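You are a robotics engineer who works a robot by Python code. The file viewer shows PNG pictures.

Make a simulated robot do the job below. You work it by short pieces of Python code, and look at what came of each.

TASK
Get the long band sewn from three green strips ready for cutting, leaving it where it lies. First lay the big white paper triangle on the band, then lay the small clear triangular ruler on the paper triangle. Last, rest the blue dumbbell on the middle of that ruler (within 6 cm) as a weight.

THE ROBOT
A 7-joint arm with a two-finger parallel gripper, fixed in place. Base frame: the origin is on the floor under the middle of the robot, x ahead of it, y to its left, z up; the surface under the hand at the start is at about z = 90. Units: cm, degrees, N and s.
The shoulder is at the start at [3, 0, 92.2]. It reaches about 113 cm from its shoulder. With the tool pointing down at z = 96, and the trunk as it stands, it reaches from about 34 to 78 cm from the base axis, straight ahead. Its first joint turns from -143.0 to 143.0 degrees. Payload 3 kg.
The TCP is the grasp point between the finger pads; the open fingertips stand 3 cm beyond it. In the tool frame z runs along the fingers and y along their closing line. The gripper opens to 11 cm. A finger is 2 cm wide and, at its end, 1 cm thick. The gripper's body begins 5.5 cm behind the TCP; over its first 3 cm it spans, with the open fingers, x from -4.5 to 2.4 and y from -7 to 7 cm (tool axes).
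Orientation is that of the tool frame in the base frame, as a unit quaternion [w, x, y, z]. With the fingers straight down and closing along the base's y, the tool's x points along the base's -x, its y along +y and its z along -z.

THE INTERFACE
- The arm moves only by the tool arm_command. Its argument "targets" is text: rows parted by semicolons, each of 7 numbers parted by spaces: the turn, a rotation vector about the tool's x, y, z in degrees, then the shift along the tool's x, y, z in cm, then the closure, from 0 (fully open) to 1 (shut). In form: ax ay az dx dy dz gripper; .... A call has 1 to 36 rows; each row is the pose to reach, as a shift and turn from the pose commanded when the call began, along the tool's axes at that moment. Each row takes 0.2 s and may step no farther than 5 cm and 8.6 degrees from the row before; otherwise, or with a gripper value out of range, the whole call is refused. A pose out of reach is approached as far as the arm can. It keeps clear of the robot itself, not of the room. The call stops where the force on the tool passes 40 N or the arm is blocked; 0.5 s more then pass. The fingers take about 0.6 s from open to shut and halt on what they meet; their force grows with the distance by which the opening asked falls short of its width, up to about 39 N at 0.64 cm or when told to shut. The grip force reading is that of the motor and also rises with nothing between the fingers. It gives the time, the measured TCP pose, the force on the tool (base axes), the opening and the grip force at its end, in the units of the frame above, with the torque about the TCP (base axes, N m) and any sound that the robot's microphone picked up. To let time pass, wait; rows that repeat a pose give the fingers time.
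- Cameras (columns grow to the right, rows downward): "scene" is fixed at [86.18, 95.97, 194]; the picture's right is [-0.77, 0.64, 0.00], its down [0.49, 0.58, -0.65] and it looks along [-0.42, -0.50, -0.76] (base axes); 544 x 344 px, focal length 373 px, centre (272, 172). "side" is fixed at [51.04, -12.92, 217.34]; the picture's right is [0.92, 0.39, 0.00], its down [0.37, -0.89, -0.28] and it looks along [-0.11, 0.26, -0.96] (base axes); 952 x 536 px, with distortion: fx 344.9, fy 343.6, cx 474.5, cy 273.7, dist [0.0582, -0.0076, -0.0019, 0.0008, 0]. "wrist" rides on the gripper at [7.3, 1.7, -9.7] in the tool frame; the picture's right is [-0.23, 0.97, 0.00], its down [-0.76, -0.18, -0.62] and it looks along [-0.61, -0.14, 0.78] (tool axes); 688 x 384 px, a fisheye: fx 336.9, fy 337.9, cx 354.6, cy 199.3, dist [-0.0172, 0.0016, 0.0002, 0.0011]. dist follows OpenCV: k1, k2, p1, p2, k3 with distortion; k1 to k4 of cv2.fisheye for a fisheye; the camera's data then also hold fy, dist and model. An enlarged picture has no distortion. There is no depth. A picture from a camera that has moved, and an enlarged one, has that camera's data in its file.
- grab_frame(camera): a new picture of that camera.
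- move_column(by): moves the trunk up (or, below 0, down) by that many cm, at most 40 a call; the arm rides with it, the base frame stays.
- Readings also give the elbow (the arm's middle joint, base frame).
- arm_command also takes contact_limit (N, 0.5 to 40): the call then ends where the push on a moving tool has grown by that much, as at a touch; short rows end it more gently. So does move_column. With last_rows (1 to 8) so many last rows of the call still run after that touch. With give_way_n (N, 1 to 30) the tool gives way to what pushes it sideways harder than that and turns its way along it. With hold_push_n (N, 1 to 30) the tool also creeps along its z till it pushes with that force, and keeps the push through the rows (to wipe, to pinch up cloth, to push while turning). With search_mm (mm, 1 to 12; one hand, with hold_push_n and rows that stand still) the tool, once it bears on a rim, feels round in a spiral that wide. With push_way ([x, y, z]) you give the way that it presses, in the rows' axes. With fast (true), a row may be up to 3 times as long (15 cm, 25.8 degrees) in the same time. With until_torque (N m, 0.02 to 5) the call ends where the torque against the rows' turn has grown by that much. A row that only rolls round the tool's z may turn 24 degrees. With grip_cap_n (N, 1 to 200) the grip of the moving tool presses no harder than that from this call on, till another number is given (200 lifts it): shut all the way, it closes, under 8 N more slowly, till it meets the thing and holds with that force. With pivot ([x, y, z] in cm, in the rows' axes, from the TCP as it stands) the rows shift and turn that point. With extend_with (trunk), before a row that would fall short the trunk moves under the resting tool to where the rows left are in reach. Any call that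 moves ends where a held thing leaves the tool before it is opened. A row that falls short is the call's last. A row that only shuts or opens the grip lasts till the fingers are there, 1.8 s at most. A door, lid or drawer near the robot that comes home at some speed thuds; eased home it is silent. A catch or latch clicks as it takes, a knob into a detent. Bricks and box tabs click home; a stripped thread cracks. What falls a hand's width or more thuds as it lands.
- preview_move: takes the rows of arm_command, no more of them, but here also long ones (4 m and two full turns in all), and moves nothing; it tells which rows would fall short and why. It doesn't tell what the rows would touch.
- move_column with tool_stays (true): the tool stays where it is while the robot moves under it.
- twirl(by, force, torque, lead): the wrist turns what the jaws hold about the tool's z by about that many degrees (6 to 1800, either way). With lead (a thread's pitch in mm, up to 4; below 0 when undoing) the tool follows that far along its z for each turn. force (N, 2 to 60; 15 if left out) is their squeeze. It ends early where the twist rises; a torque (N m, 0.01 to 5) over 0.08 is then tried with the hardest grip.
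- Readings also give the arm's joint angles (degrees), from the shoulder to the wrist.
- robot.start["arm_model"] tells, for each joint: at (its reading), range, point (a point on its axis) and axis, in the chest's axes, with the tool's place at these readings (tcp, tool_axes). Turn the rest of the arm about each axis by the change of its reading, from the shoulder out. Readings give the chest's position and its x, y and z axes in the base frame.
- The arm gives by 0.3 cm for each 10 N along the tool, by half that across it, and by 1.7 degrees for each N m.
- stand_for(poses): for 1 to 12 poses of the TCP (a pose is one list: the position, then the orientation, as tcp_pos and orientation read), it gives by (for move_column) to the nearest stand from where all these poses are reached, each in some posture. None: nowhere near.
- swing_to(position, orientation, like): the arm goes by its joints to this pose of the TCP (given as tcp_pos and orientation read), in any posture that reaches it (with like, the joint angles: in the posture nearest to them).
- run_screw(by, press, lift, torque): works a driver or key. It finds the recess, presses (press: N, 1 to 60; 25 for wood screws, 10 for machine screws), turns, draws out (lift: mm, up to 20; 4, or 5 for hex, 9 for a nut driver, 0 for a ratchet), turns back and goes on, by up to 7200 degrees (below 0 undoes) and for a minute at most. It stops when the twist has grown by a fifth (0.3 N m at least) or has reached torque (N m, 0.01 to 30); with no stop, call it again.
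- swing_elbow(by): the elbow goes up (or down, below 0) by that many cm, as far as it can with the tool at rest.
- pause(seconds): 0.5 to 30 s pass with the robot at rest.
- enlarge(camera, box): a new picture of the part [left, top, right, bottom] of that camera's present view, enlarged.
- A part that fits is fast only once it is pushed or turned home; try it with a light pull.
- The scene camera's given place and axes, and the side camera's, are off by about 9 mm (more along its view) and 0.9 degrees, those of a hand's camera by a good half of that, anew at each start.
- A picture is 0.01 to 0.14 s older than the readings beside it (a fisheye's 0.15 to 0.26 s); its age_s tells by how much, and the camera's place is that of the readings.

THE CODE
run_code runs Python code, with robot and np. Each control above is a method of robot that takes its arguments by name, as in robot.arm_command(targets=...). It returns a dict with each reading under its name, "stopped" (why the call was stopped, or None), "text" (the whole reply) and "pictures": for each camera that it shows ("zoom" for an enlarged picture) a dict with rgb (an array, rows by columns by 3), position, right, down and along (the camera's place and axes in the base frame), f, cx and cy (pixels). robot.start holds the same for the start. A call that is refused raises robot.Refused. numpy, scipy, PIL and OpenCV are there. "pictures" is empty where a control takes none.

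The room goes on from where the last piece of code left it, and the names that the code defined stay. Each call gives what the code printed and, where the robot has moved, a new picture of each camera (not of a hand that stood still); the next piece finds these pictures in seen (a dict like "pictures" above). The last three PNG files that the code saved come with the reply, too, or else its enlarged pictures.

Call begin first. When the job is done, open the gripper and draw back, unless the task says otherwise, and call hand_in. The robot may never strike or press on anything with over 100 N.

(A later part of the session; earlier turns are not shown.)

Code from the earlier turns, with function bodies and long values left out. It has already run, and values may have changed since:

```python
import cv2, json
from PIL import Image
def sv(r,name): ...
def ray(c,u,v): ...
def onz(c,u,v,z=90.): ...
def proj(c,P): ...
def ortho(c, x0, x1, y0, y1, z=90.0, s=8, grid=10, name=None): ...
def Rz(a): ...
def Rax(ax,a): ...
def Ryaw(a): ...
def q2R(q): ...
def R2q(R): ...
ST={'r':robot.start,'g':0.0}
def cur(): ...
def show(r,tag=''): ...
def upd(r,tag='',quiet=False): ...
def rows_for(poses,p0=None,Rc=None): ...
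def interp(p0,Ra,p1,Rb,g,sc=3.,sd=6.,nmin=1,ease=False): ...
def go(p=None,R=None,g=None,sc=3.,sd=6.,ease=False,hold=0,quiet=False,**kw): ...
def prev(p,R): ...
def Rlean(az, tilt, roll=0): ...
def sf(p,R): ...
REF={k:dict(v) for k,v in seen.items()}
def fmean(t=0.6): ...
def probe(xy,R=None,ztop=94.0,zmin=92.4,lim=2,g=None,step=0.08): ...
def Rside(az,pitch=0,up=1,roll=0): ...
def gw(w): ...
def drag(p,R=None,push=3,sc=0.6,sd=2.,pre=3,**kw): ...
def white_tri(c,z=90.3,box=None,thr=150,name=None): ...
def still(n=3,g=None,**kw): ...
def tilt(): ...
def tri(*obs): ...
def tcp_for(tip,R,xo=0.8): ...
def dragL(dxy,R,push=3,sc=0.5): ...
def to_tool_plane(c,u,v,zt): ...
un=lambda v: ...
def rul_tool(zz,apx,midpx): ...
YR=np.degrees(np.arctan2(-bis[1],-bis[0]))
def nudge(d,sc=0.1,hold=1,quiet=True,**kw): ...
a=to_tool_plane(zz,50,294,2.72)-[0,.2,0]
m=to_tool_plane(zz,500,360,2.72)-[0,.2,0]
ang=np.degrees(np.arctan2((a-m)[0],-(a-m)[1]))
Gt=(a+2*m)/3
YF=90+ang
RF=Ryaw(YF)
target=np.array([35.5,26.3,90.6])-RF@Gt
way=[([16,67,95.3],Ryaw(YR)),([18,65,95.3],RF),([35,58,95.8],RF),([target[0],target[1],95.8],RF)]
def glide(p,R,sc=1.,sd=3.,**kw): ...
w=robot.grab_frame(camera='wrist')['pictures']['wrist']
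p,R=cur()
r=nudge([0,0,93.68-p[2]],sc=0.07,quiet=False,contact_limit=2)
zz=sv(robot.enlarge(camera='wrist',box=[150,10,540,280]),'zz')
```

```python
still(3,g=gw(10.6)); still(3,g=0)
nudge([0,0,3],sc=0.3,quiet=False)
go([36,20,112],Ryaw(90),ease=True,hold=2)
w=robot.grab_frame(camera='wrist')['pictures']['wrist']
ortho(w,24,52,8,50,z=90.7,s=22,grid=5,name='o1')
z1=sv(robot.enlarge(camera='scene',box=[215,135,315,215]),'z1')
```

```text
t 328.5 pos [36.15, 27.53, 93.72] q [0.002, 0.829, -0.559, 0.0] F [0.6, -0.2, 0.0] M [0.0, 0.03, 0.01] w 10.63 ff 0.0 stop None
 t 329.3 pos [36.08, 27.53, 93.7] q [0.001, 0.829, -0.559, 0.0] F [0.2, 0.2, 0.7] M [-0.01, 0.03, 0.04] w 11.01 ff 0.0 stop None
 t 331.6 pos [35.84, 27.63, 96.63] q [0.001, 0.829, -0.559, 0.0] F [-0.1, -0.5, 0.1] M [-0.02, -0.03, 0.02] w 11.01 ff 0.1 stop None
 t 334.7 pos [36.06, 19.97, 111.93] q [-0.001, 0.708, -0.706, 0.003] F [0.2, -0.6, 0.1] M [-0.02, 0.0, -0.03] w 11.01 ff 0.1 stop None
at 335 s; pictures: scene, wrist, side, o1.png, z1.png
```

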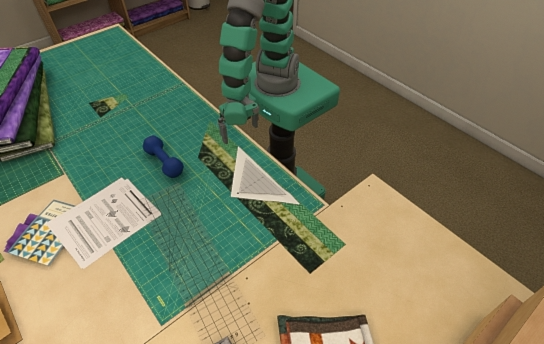

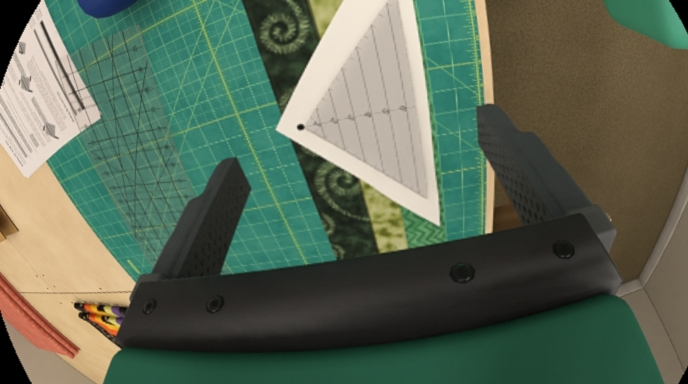

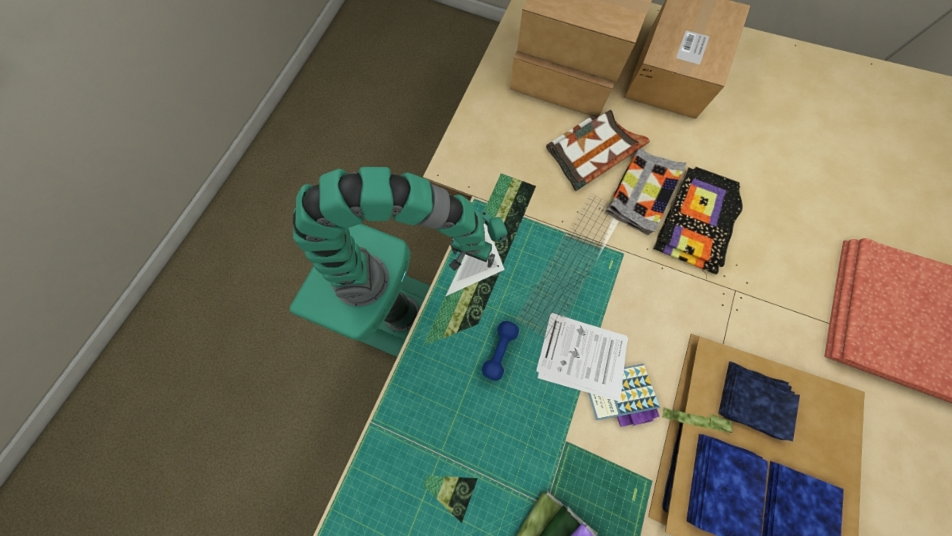

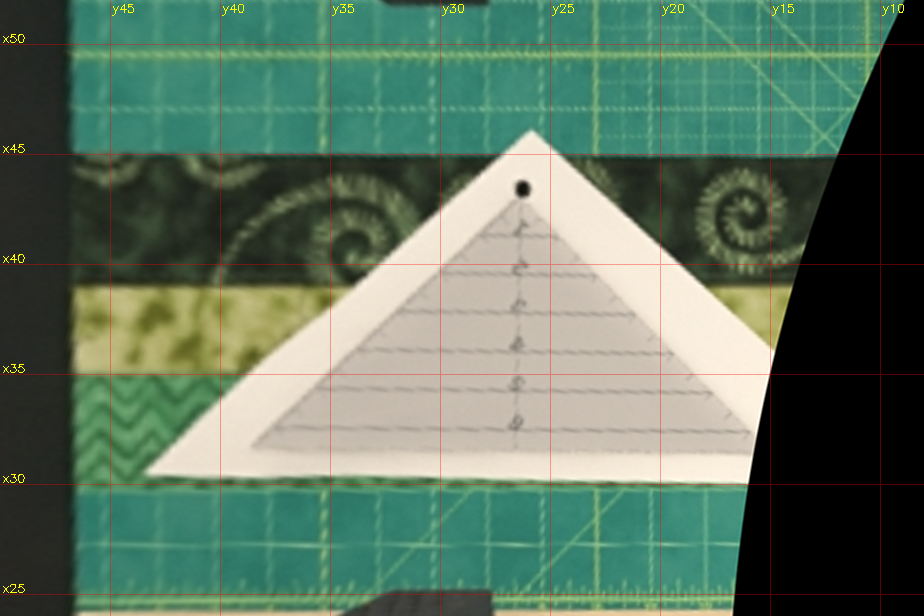

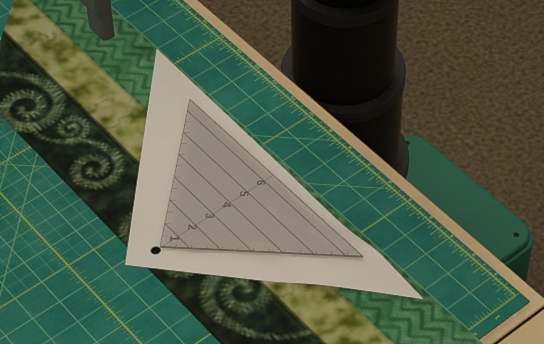

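```python
go([56,-9,113],Ryaw(90),ease=True,hold=2,grip_cap_n=200)
wA=robot.grab_frame(camera='wrist')['pictures']['wrist']
ortho(wA,44,68,-18,14,z=93.7,s=28,grid=2,name='o1')
zz=sv(robot.enlarge(camera='wrist',box=[230,10,480,260]),'zz')
```

```text
t 339.3 pos [55.93, -9.18, 113.02] q [0.0, 0.708, -0.706, -0.002] F [0.2, -0.3, 0.2] M [0.0, 0.01, 0.0] w 11.01 ff 0.0 stop None
at 339 s; pictures: scene, wrist, side, o1.png, zz.png
```

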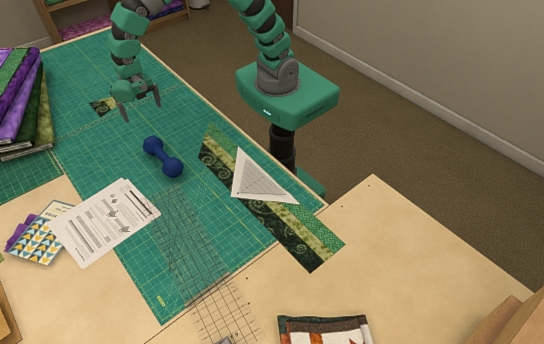

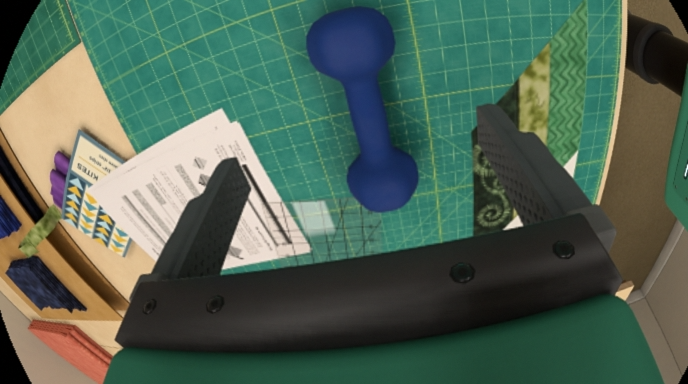

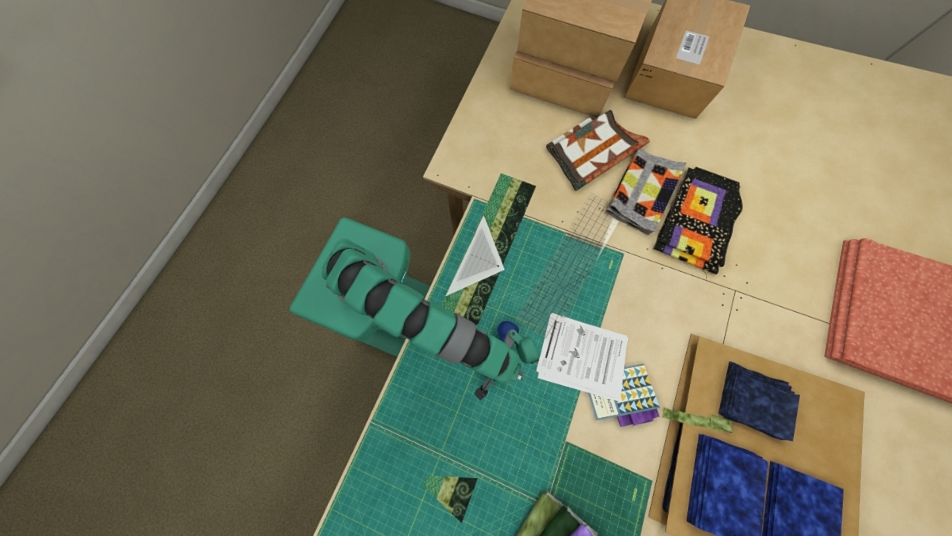

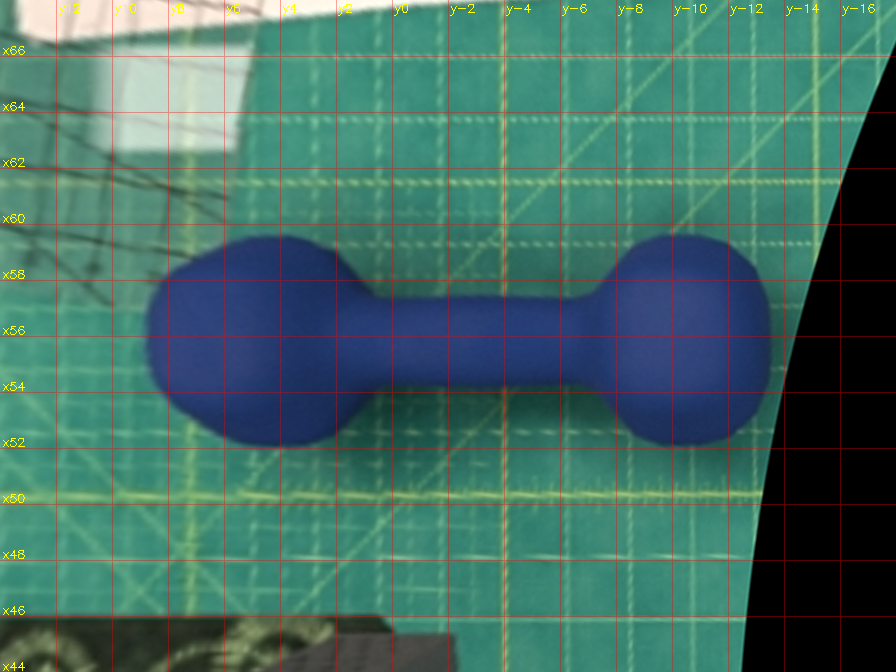

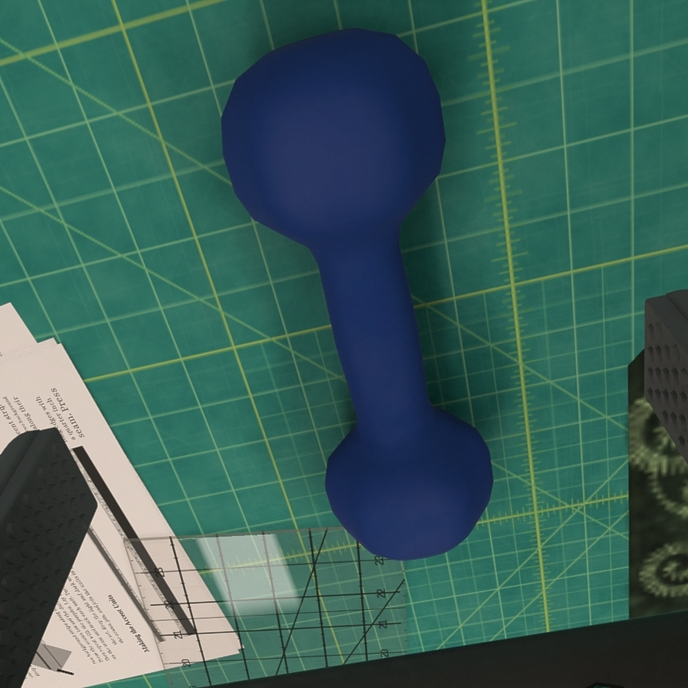

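```python
go([56.05,-2.9,102],Ryaw(90),g=gw(7.5),ease=True,sc=2)
r=go([56.05,-2.9,94.3],Ryaw(90),sc=0.5,contact_limit=4)
w=robot.grab_frame(camera='wrist')['pictures']['wrist']
z1=sv(robot.enlarge(camera='scene',box=[120,110,210,185]),'z1')
z2=sv(robot.enlarge(camera='side',box=[450,300,560,400]),'z2')
```

```text
t 342.4 pos [56.04, -2.71, 102.11] q [-0.001, -0.705, 0.709, 0.0] F [0.3, -0.2, -0.4] M [0.0, 0.04, 0.03] w 7.48 ff 0.0 stop None
 t 346.1 pos [56.02, -2.94, 94.16] q [-0.001, -0.705, 0.709, 0.0] F [0.0, -1.0, 0.3] M [0.0, -0.01, -0.03] w 7.48 ff 0.0 stop None
at 346 s; pictures: scene, wrist, side, z1.png, z2.png
```

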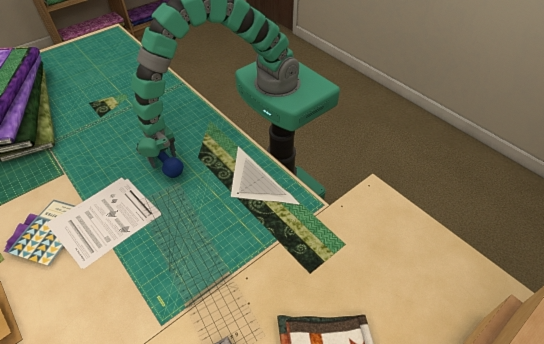

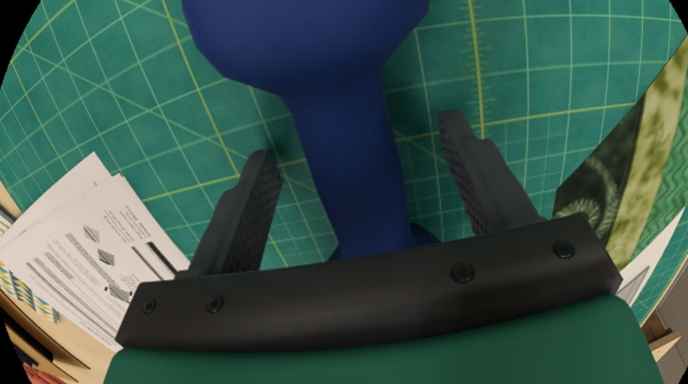

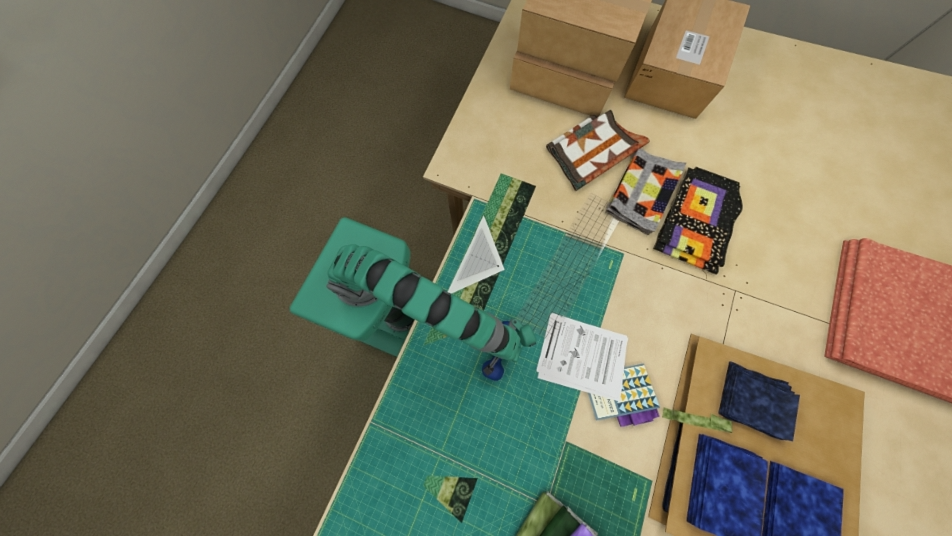

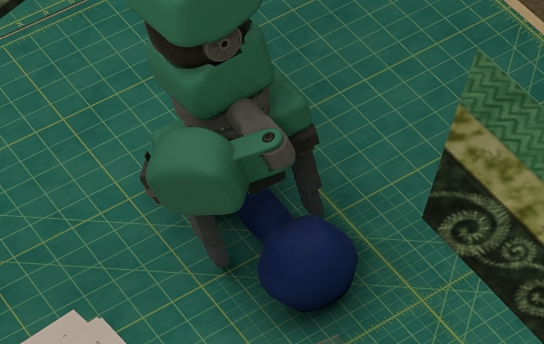

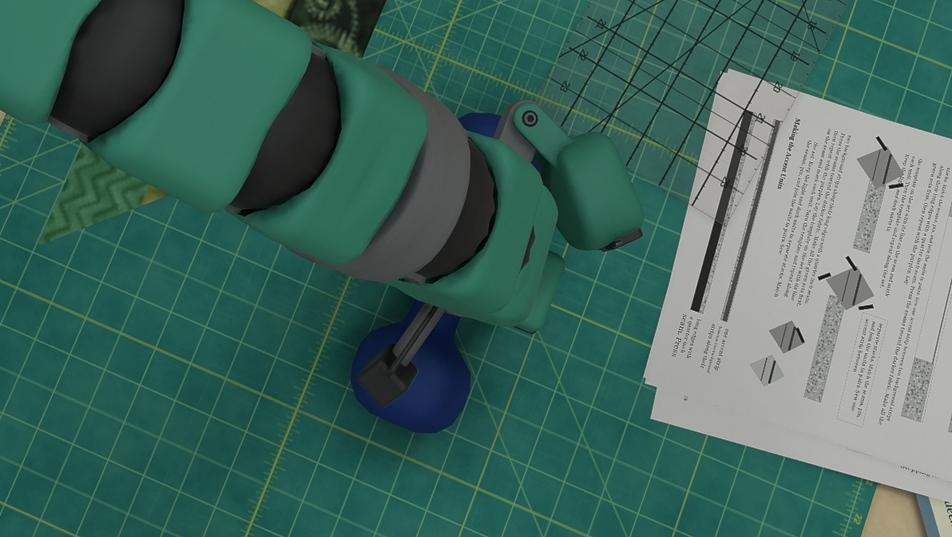

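```python
still(3,g=gw(4.2)); still(5,g=1.0)
GP=cur()[0]
nudge([0,0,2.5],sc=0.25,quiet=False)
for i in range(2): upd(robot.pause(seconds=1))
z1=sv(robot.enlarge(camera='scene',box=[120,110,210,185]),'z1')
```

```text
t 347.0 pos [56.07, -2.95, 94.18] q [0.002, 0.708, -0.706, 0.001] F [0.2, -0.4, 0.4] M [0.01, -0.02, -0.03] w 4.21 ff 0.1 stop None
 t 348.6 pos [56.06, -2.85, 94.14] q [0.002, 0.708, -0.706, -0.002] F [-2.3, 3.1, 1.2] M [0.07, 0.0, 0.01] w 3.28 ff 39.3 stop None
 t 351.6 pos [56.03, -3.01, 96.77] q [0.001, 0.708, -0.706, -0.001] F [-0.7, -0.4, -17.1] M [0.04, -0.01, 0.0] w 3.28 ff 39.9 stop None
 t 352.6 pos [56.01, -3.03, 96.78] q [0.001, 0.708, -0.706, -0.001] F [-0.6, 0.5, -17.7] M [0.0, 0.03, 0.02] w 3.28 ff 39.1 stop None
 t 353.6 pos [56.01, -3.03, 96.78] q [0.001, 0.709, -0.705, -0.001] F [-0.4, -0.3, -17.2] M [0.03, 0.0, 0.01] w 3.28 ff 39.4 stop None
at 354 s; pictures: scene, wrist, side, z1.png
```

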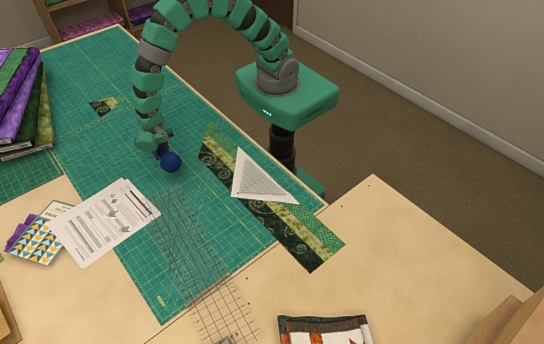

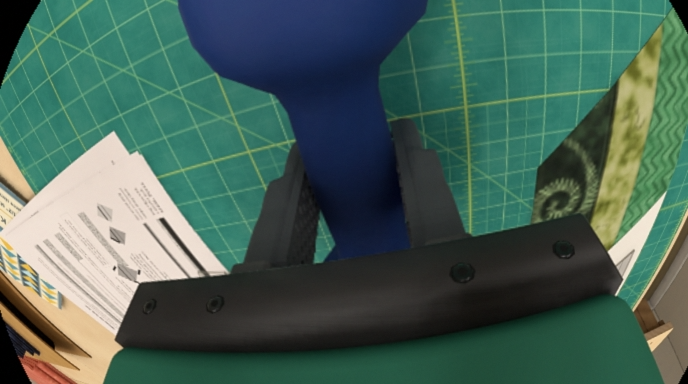

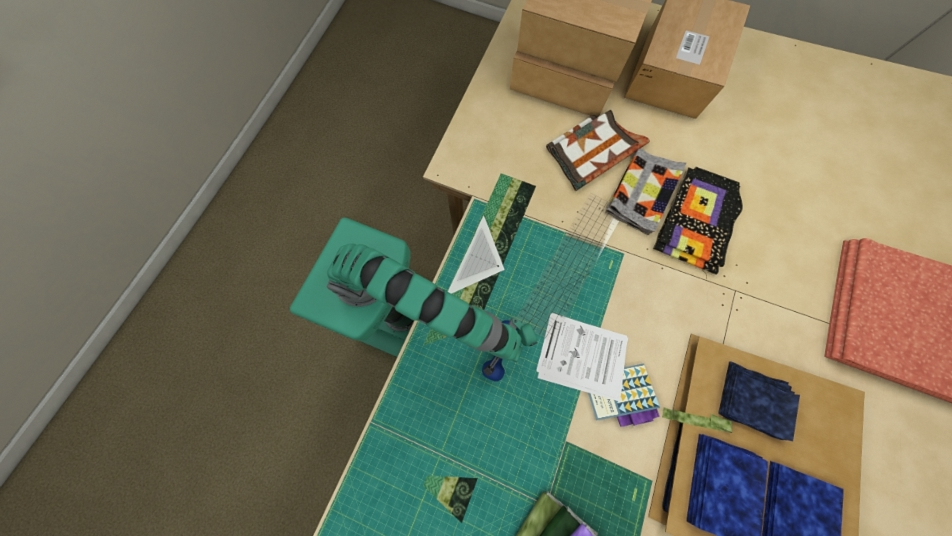

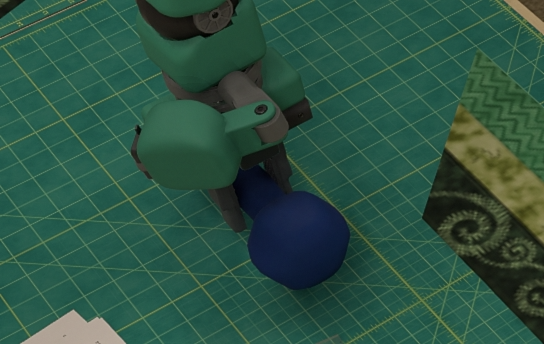

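```python
r=glide([55,-2,100],Ryaw(90),sc=0.8)
if not r['stopped']: r=glide([34.0,26.5,100],Ryaw(90),sc=1.8)
if not r['stopped']: r=glide([34.0,26.5,96.2],Ryaw(90),sc=0.6)
print(fmean())
z1=sv(robot.enlarge(camera='scene',box=[215,130,315,215]),'z1')
z2=sv(robot.enlarge(camera='side',box=[430,205,530,305]),'z2')
```

```text
t 355.9 pos [55.18, -1.91, 99.98] q [0.003, -0.707, 0.707, -0.002] F [0.0, -0.2, -16.9] M [0.04, -0.02, 0.04] w 3.28 ff 39.5 stop None
 t 362.8 pos [34.1, 26.52, 100.11] q [-0.001, -0.705, 0.709, 0.001] F [0.3, 0.3, -17.1] M [0.02, 0.01, -0.01] w 3.28 ff 38.9 stop None
 t 365.7 pos [33.82, 26.75, 96.06] q [-0.001, -0.705, 0.709, 0.0] F [0.1, 0.5, -17.3] M [0.04, -0.02, 0.02] w 3.28 ff 38.8 stop None
[ -0.7  -0.8 -18.2]
at 366 s; pictures: scene, wrist, side, z1.png, z2.png
```

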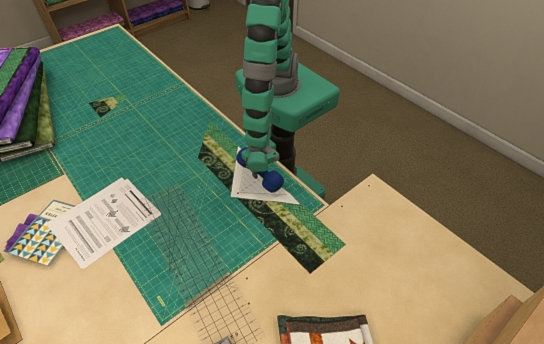

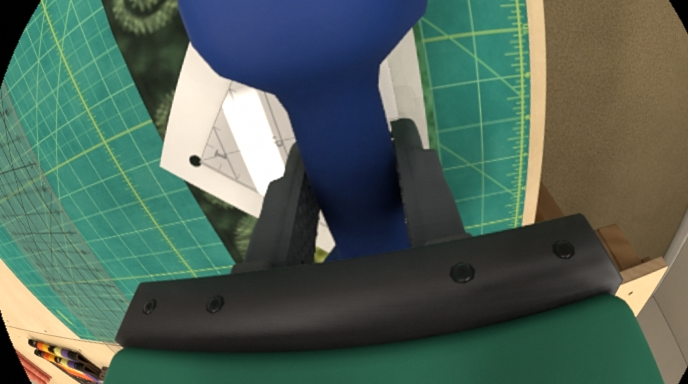

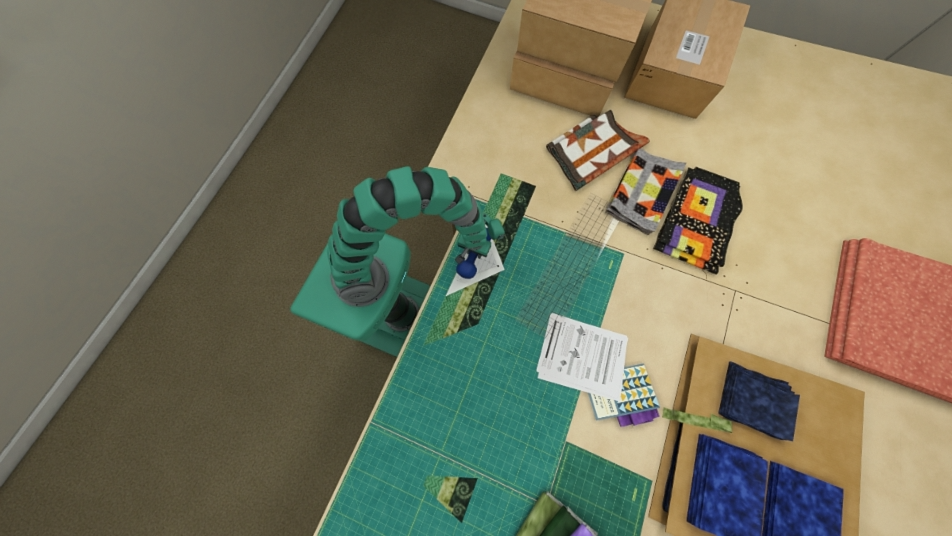

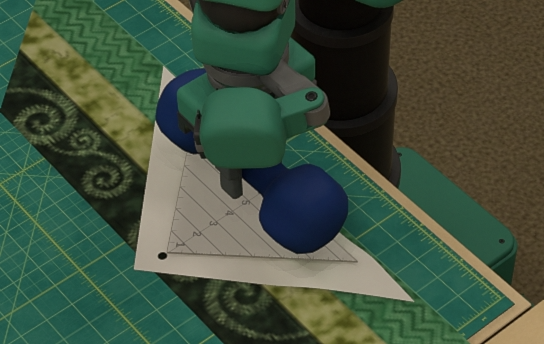

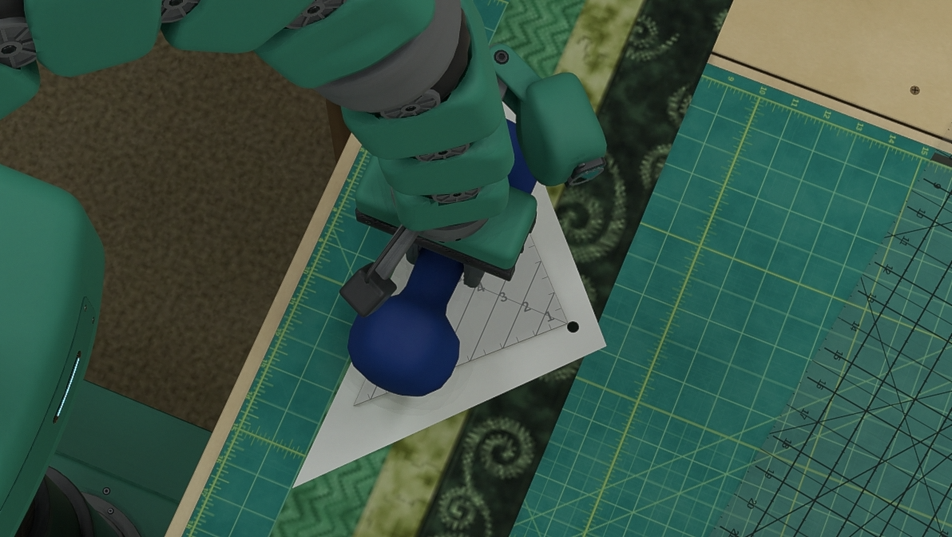

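```python
r=nudge([0.1,-0.1,-1.9],sc=0.07,hold=0,quiet=False,contact_limit=8)
f=fmean(); print(f,ST['r']['tcp_pos'],ST['r']['moment'])
for i in range(8):
    if f[2]>-2.0: break
    nudge([0,0,-min(0.15,max(0.05,-f[2]*0.025))],sc=0.05)
    f=fmean(); print(f,ST['r']['tcp_pos'],ST['r']['moment'])
z1=sv(robot.enlarge(camera='scene',box=[215,130,315,215]),'z1')
```

```text
t 372.5 pos [33.94, 26.46, 94.63] q [-0.001, 0.708, -0.706, 0.001] F [0.8, -0.2, -15.8] M [0.17, 0.0, -0.01] w 3.28 ff 39.2 stop stopped in row 28: the force on the tool changed by as much as was asked; the commanded pose now lies on the row's line, as far along as the tool got
[  0.3   0.4 -16. ] [33.94, 26.46, 94.63] [0.18, 0.0, -0.01]
[ -1.2   0.6 -10.9] [33.97, 26.46, 94.6] [0.07, 0.07, 0.01]
[-0.8  0.  -7.8] [33.99, 26.47, 94.6] [0.09, 0.12, 0.01]
[ 0.7  0.5 -3.2] [33.99, 26.45, 94.59] [0.01, 0.13, 0.0]
[ 3.2 -0.1  2.5] [33.96, 26.44, 94.58] [0.06, 0.06, 0.01]
at 380 s; pictures: scene, wrist, side, z1.png
```

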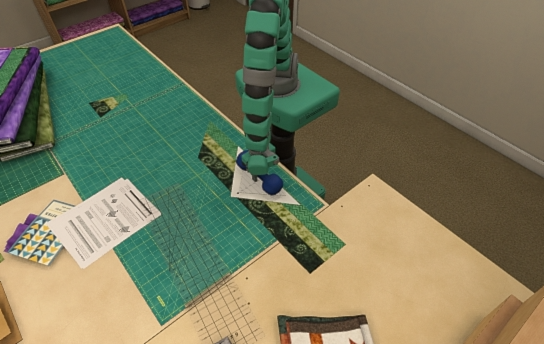

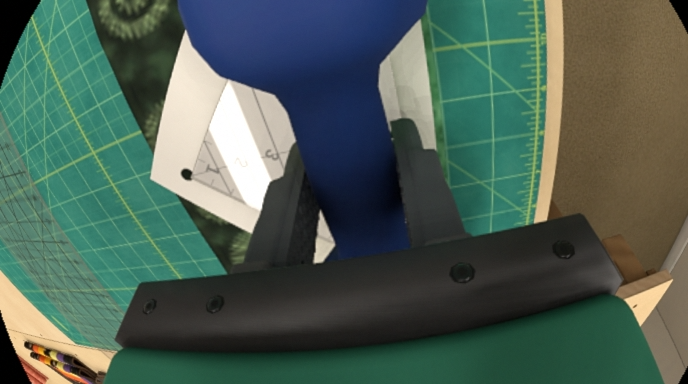

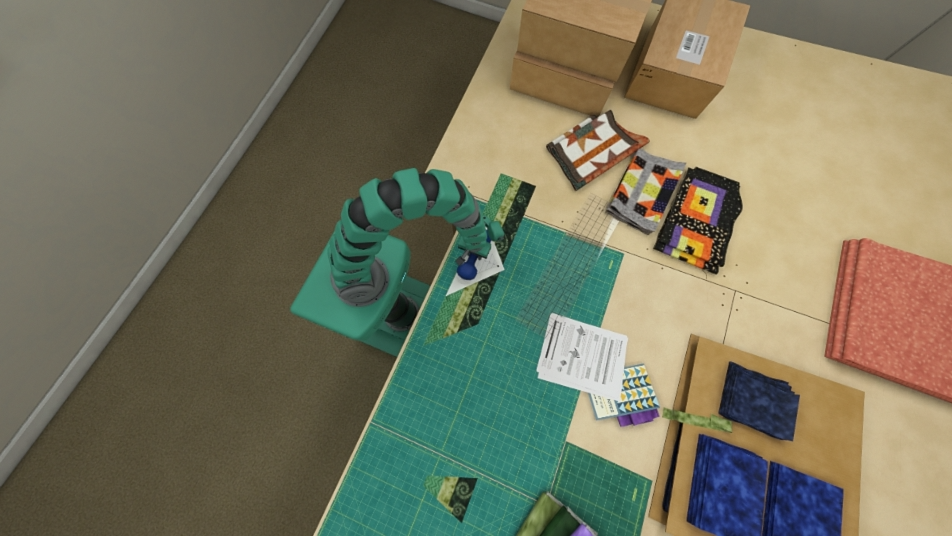

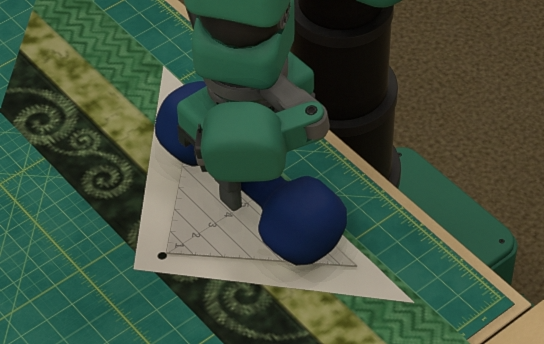

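```python
still(3,g=gw(3.7)); still(3,g=gw(4.6))
a=robot.grab_frame(camera='wrist')['pictures']['wrist']['rgb']
upd(robot.pause(seconds=4))
b=robot.grab_frame(camera='wrist')['pictures']['wrist']['rgb']
def blue(im):
    im=im.astype(int); return (im[...,2]>im[...,1]+18)&(im[...,2]>im[...,0]+25)
for im in (a,b):
    m=blue(im); ys,xs=np.nonzero(m); print(m.sum(),xs.mean().round(1),ys.mean().round(1))
```

```text
t 382.3 pos [33.93, 26.47, 94.51] q [0.0, 0.709, -0.705, 0.0] F [-0.3, 0.2, -0.7] M [-0.01, 0.02, -0.01] w 3.66 ff 0.0 stop None
 t 383.3 pos [33.96, 26.47, 94.55] q [0.0, 0.709, -0.705, 0.0] F [0.8, -0.5, 0.0] M [0.02, -0.01, -0.01] w 4.57 ff 0.1 stop None
 t 387.3 pos [33.97, 26.47, 94.55] q [0.0, 0.709, -0.705, 0.0] F [-0.3, 0.0, -0.1] M [0.02, -0.02, 0.01] w 4.57 ff 0.2 stop None
32031 321.2 94.3
31628 320.8 93.2
at 387 s; pictures: scene, wrist, side
```

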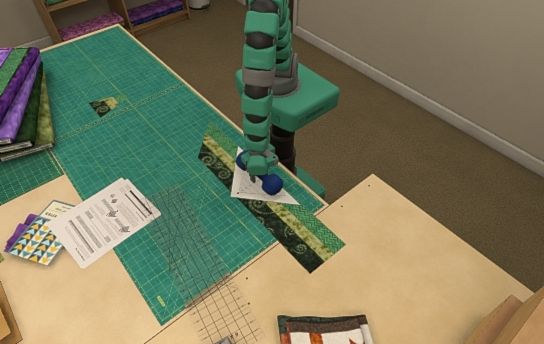

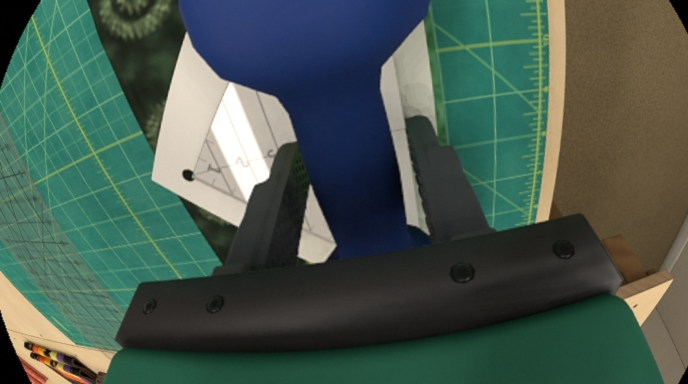

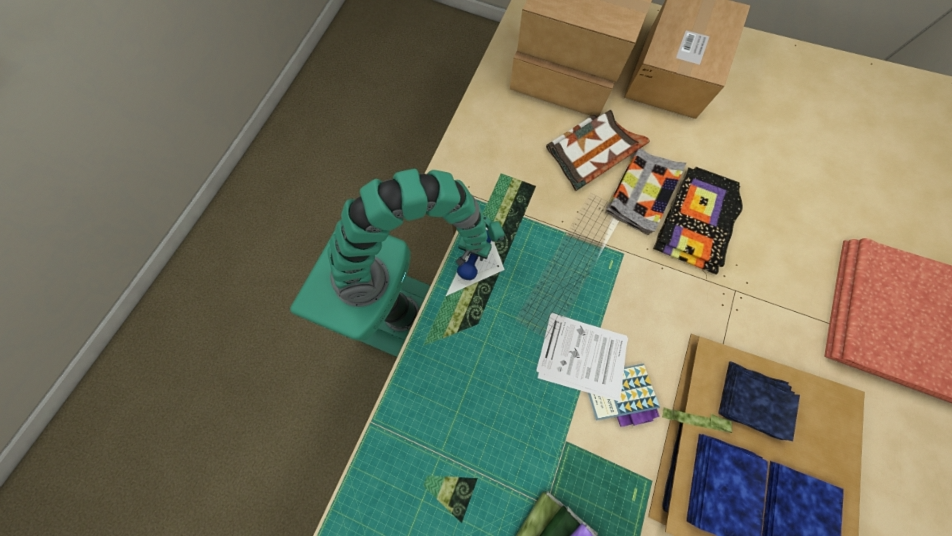

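```python
still(3,g=gw(7.5))
nudge([0,0,9],sc=0.7,quiet=False)
go([35,19,114],Ryaw(90),g=0,ease=True,hold=2)
w=robot.grab_frame(camera='wrist')['pictures']['wrist']
ortho(w,24,52,8,50,z=94.2,s=22,grid=5,name='o1')
z1=sv(robot.enlarge(camera='scene',box=[215,130,315,215]),'z1')
```

```text
t 388.3 pos [33.92, 26.43, 94.51] q [0.0, 0.707, -0.707, 0.0] F [0.0, 0.0, -0.6] M [-0.03, -0.01, -0.03] w 7.48 ff 0.0 stop None
 t 391.3 pos [34.02, 26.42, 102.64] q [-0.001, 0.707, -0.707, -0.001] F [-0.3, 0.1, 0.1] M [-0.01, 0.04, -0.01] w 7.48 ff 0.1 stop None
 t 393.6 pos [34.96, 19.22, 114.22] q [-0.001, 0.707, -0.707, -0.001] F [0.6, -0.4, 0.0] M [0.02, 0.0, -0.02] w 10.98 ff 0.1 stop None
at 394 s; pictures: scene, wrist, side, o1.png, z1.png
```

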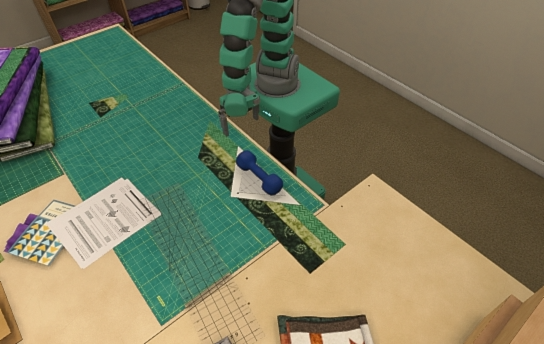

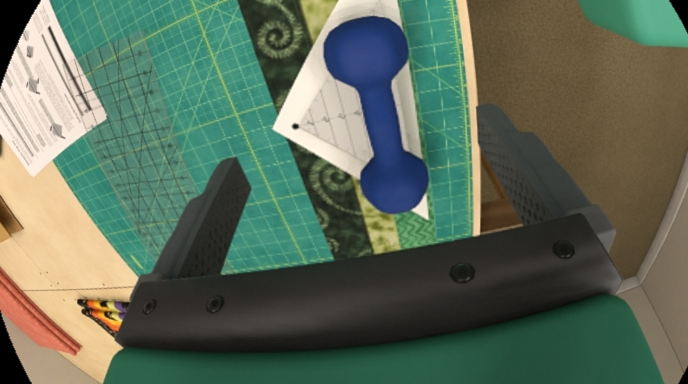

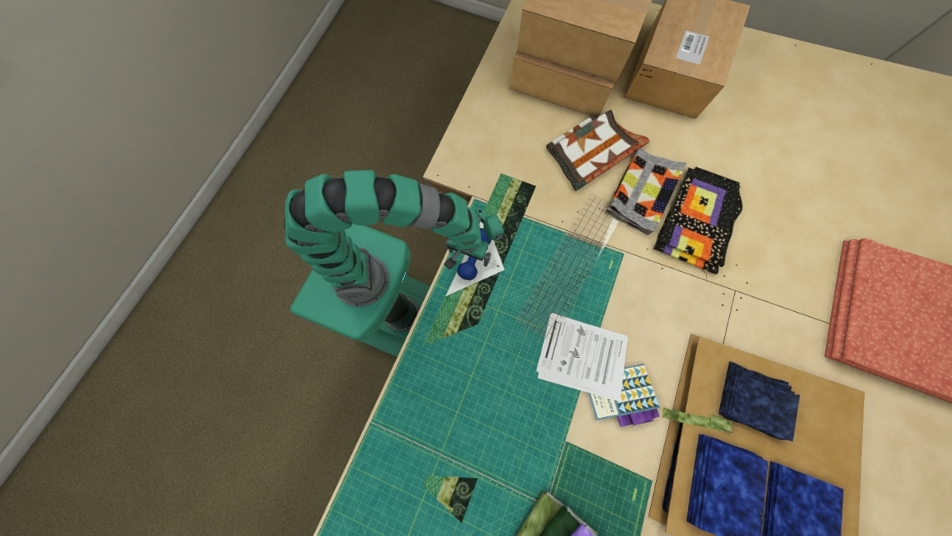

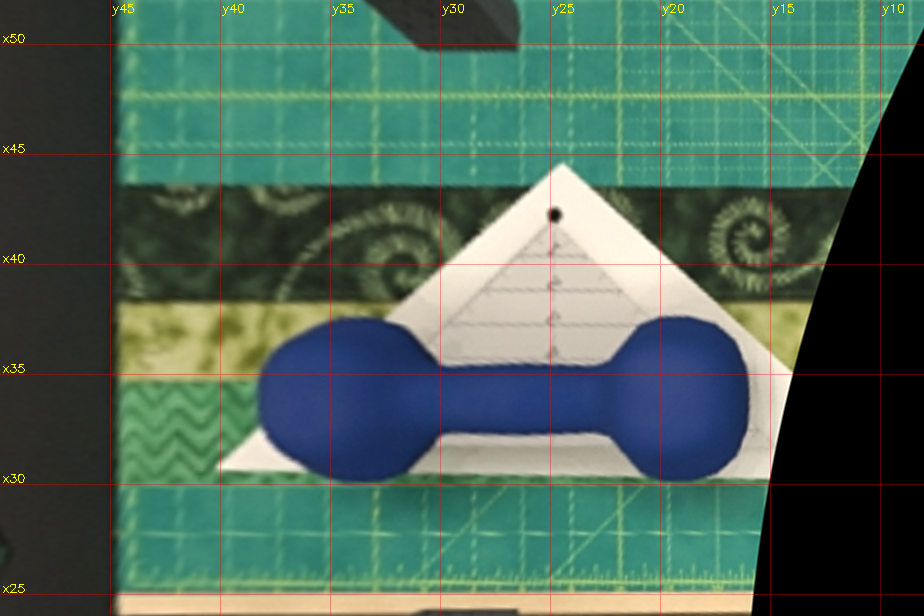

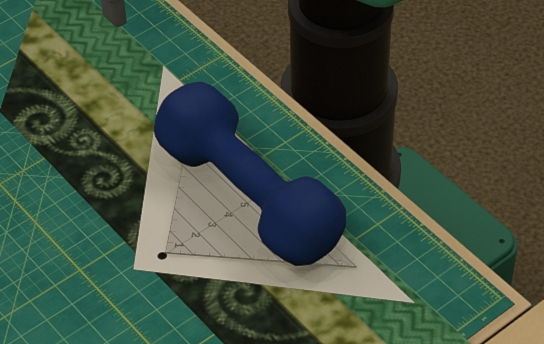

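```python
go([52,-22,120],Ryaw(20),ease=True,hold=2)
e1=robot.enlarge(camera='side',box=[430,205,530,305])['pictures']['zoom']['rgb']
upd(robot.pause(seconds=15))
e2=sv(robot.enlarge(camera='side',box=[430,205,530,305]),'z1')['rgb']
for im in (e1,e2):
    m=blue(im); ys,xs=np.nonzero(m); print(m.sum(),xs.mean().round(1),ys.mean().round(1))
bn=sv(robot.enlarge(camera='side',box=[380,160,600,360]),'z2')
now=robot.grab_frame(camera='side')['pictures']['side']['rgb']
d=np.abs(cv2.GaussianBlur(now,(3,3),0).astype(int)-cv2.GaussianBlur(REF['side']['rgb'],(3,3),0).astype(int)).max(2)
Image.fromarray(np.clip(d*4,0,255).astype(np.uint8)).save('diff.png')
```

```text
t 399.4 pos [52.05, -22.12, 120.43] q [-0.002, -0.173, 0.985, -0.003] F [-0.9, -0.2, 0.0] M [0.01, 0.02, 0.03] w 10.98 ff 0.0 stop None
 t 414.4 pos [52.03, -22.11, 120.42] q [-0.002, -0.173, 0.985, -0.003] F [0.6, -0.3, 0.0] M [-0.01, -0.02, 0.02] w 10.98 ff 0.1 stop None
20921 446.7 263.8
20913 446.7 263.8
at 414 s; pictures: scene, wrist, side, z1.png, z2.png, diff.png
```

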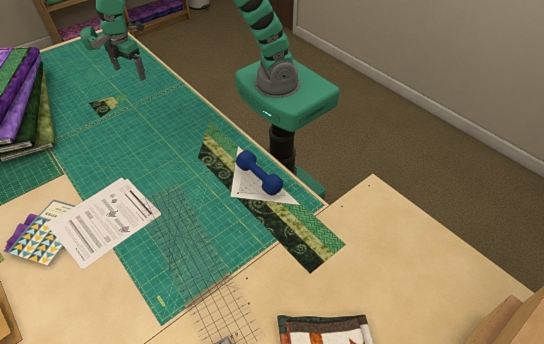

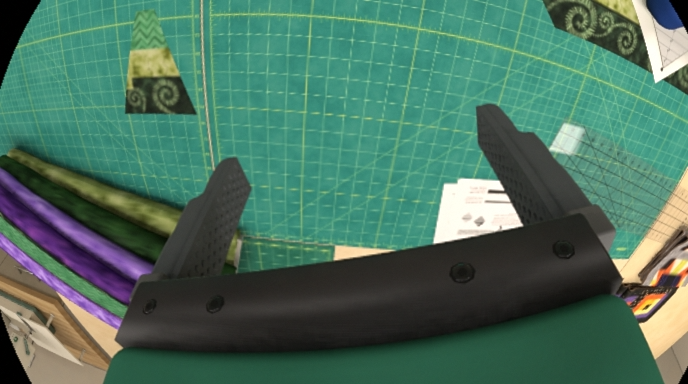

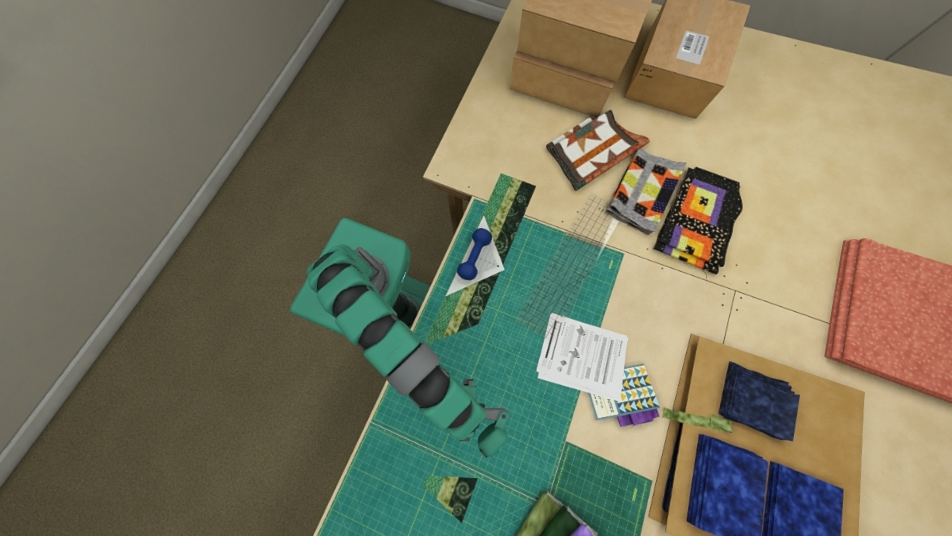

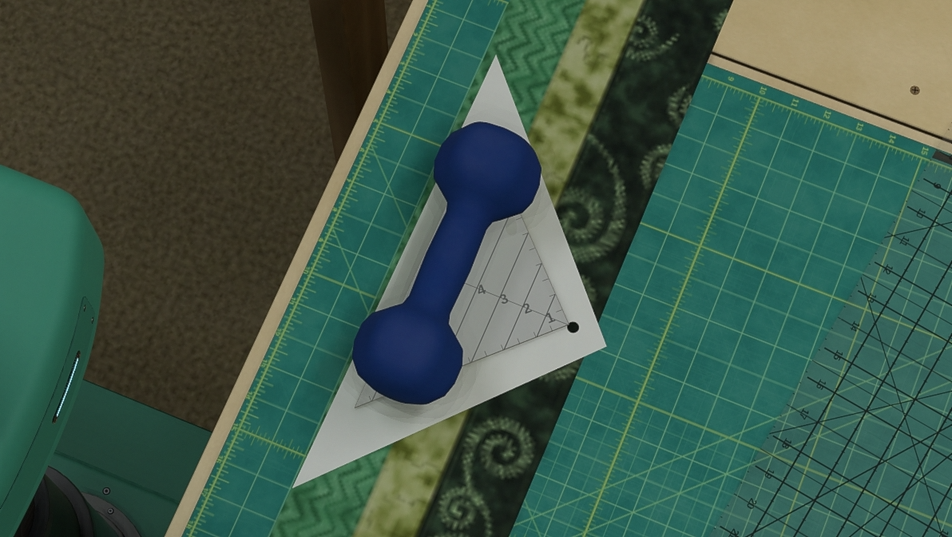

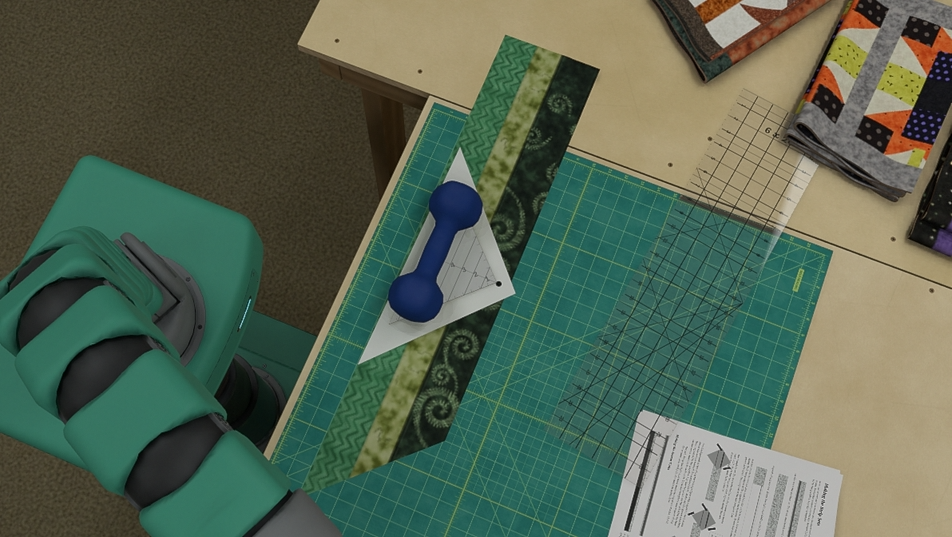

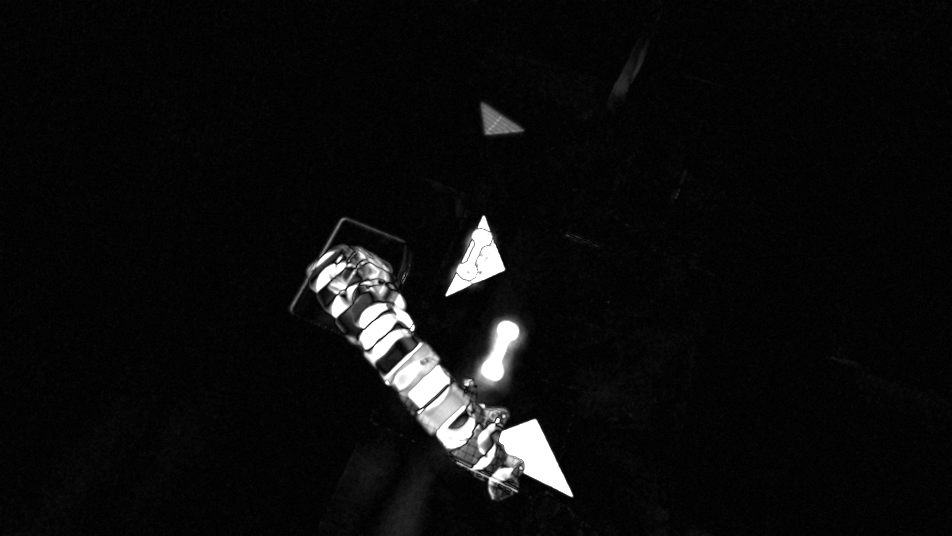

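Request:
hand_in()

```text
Handed in.
```

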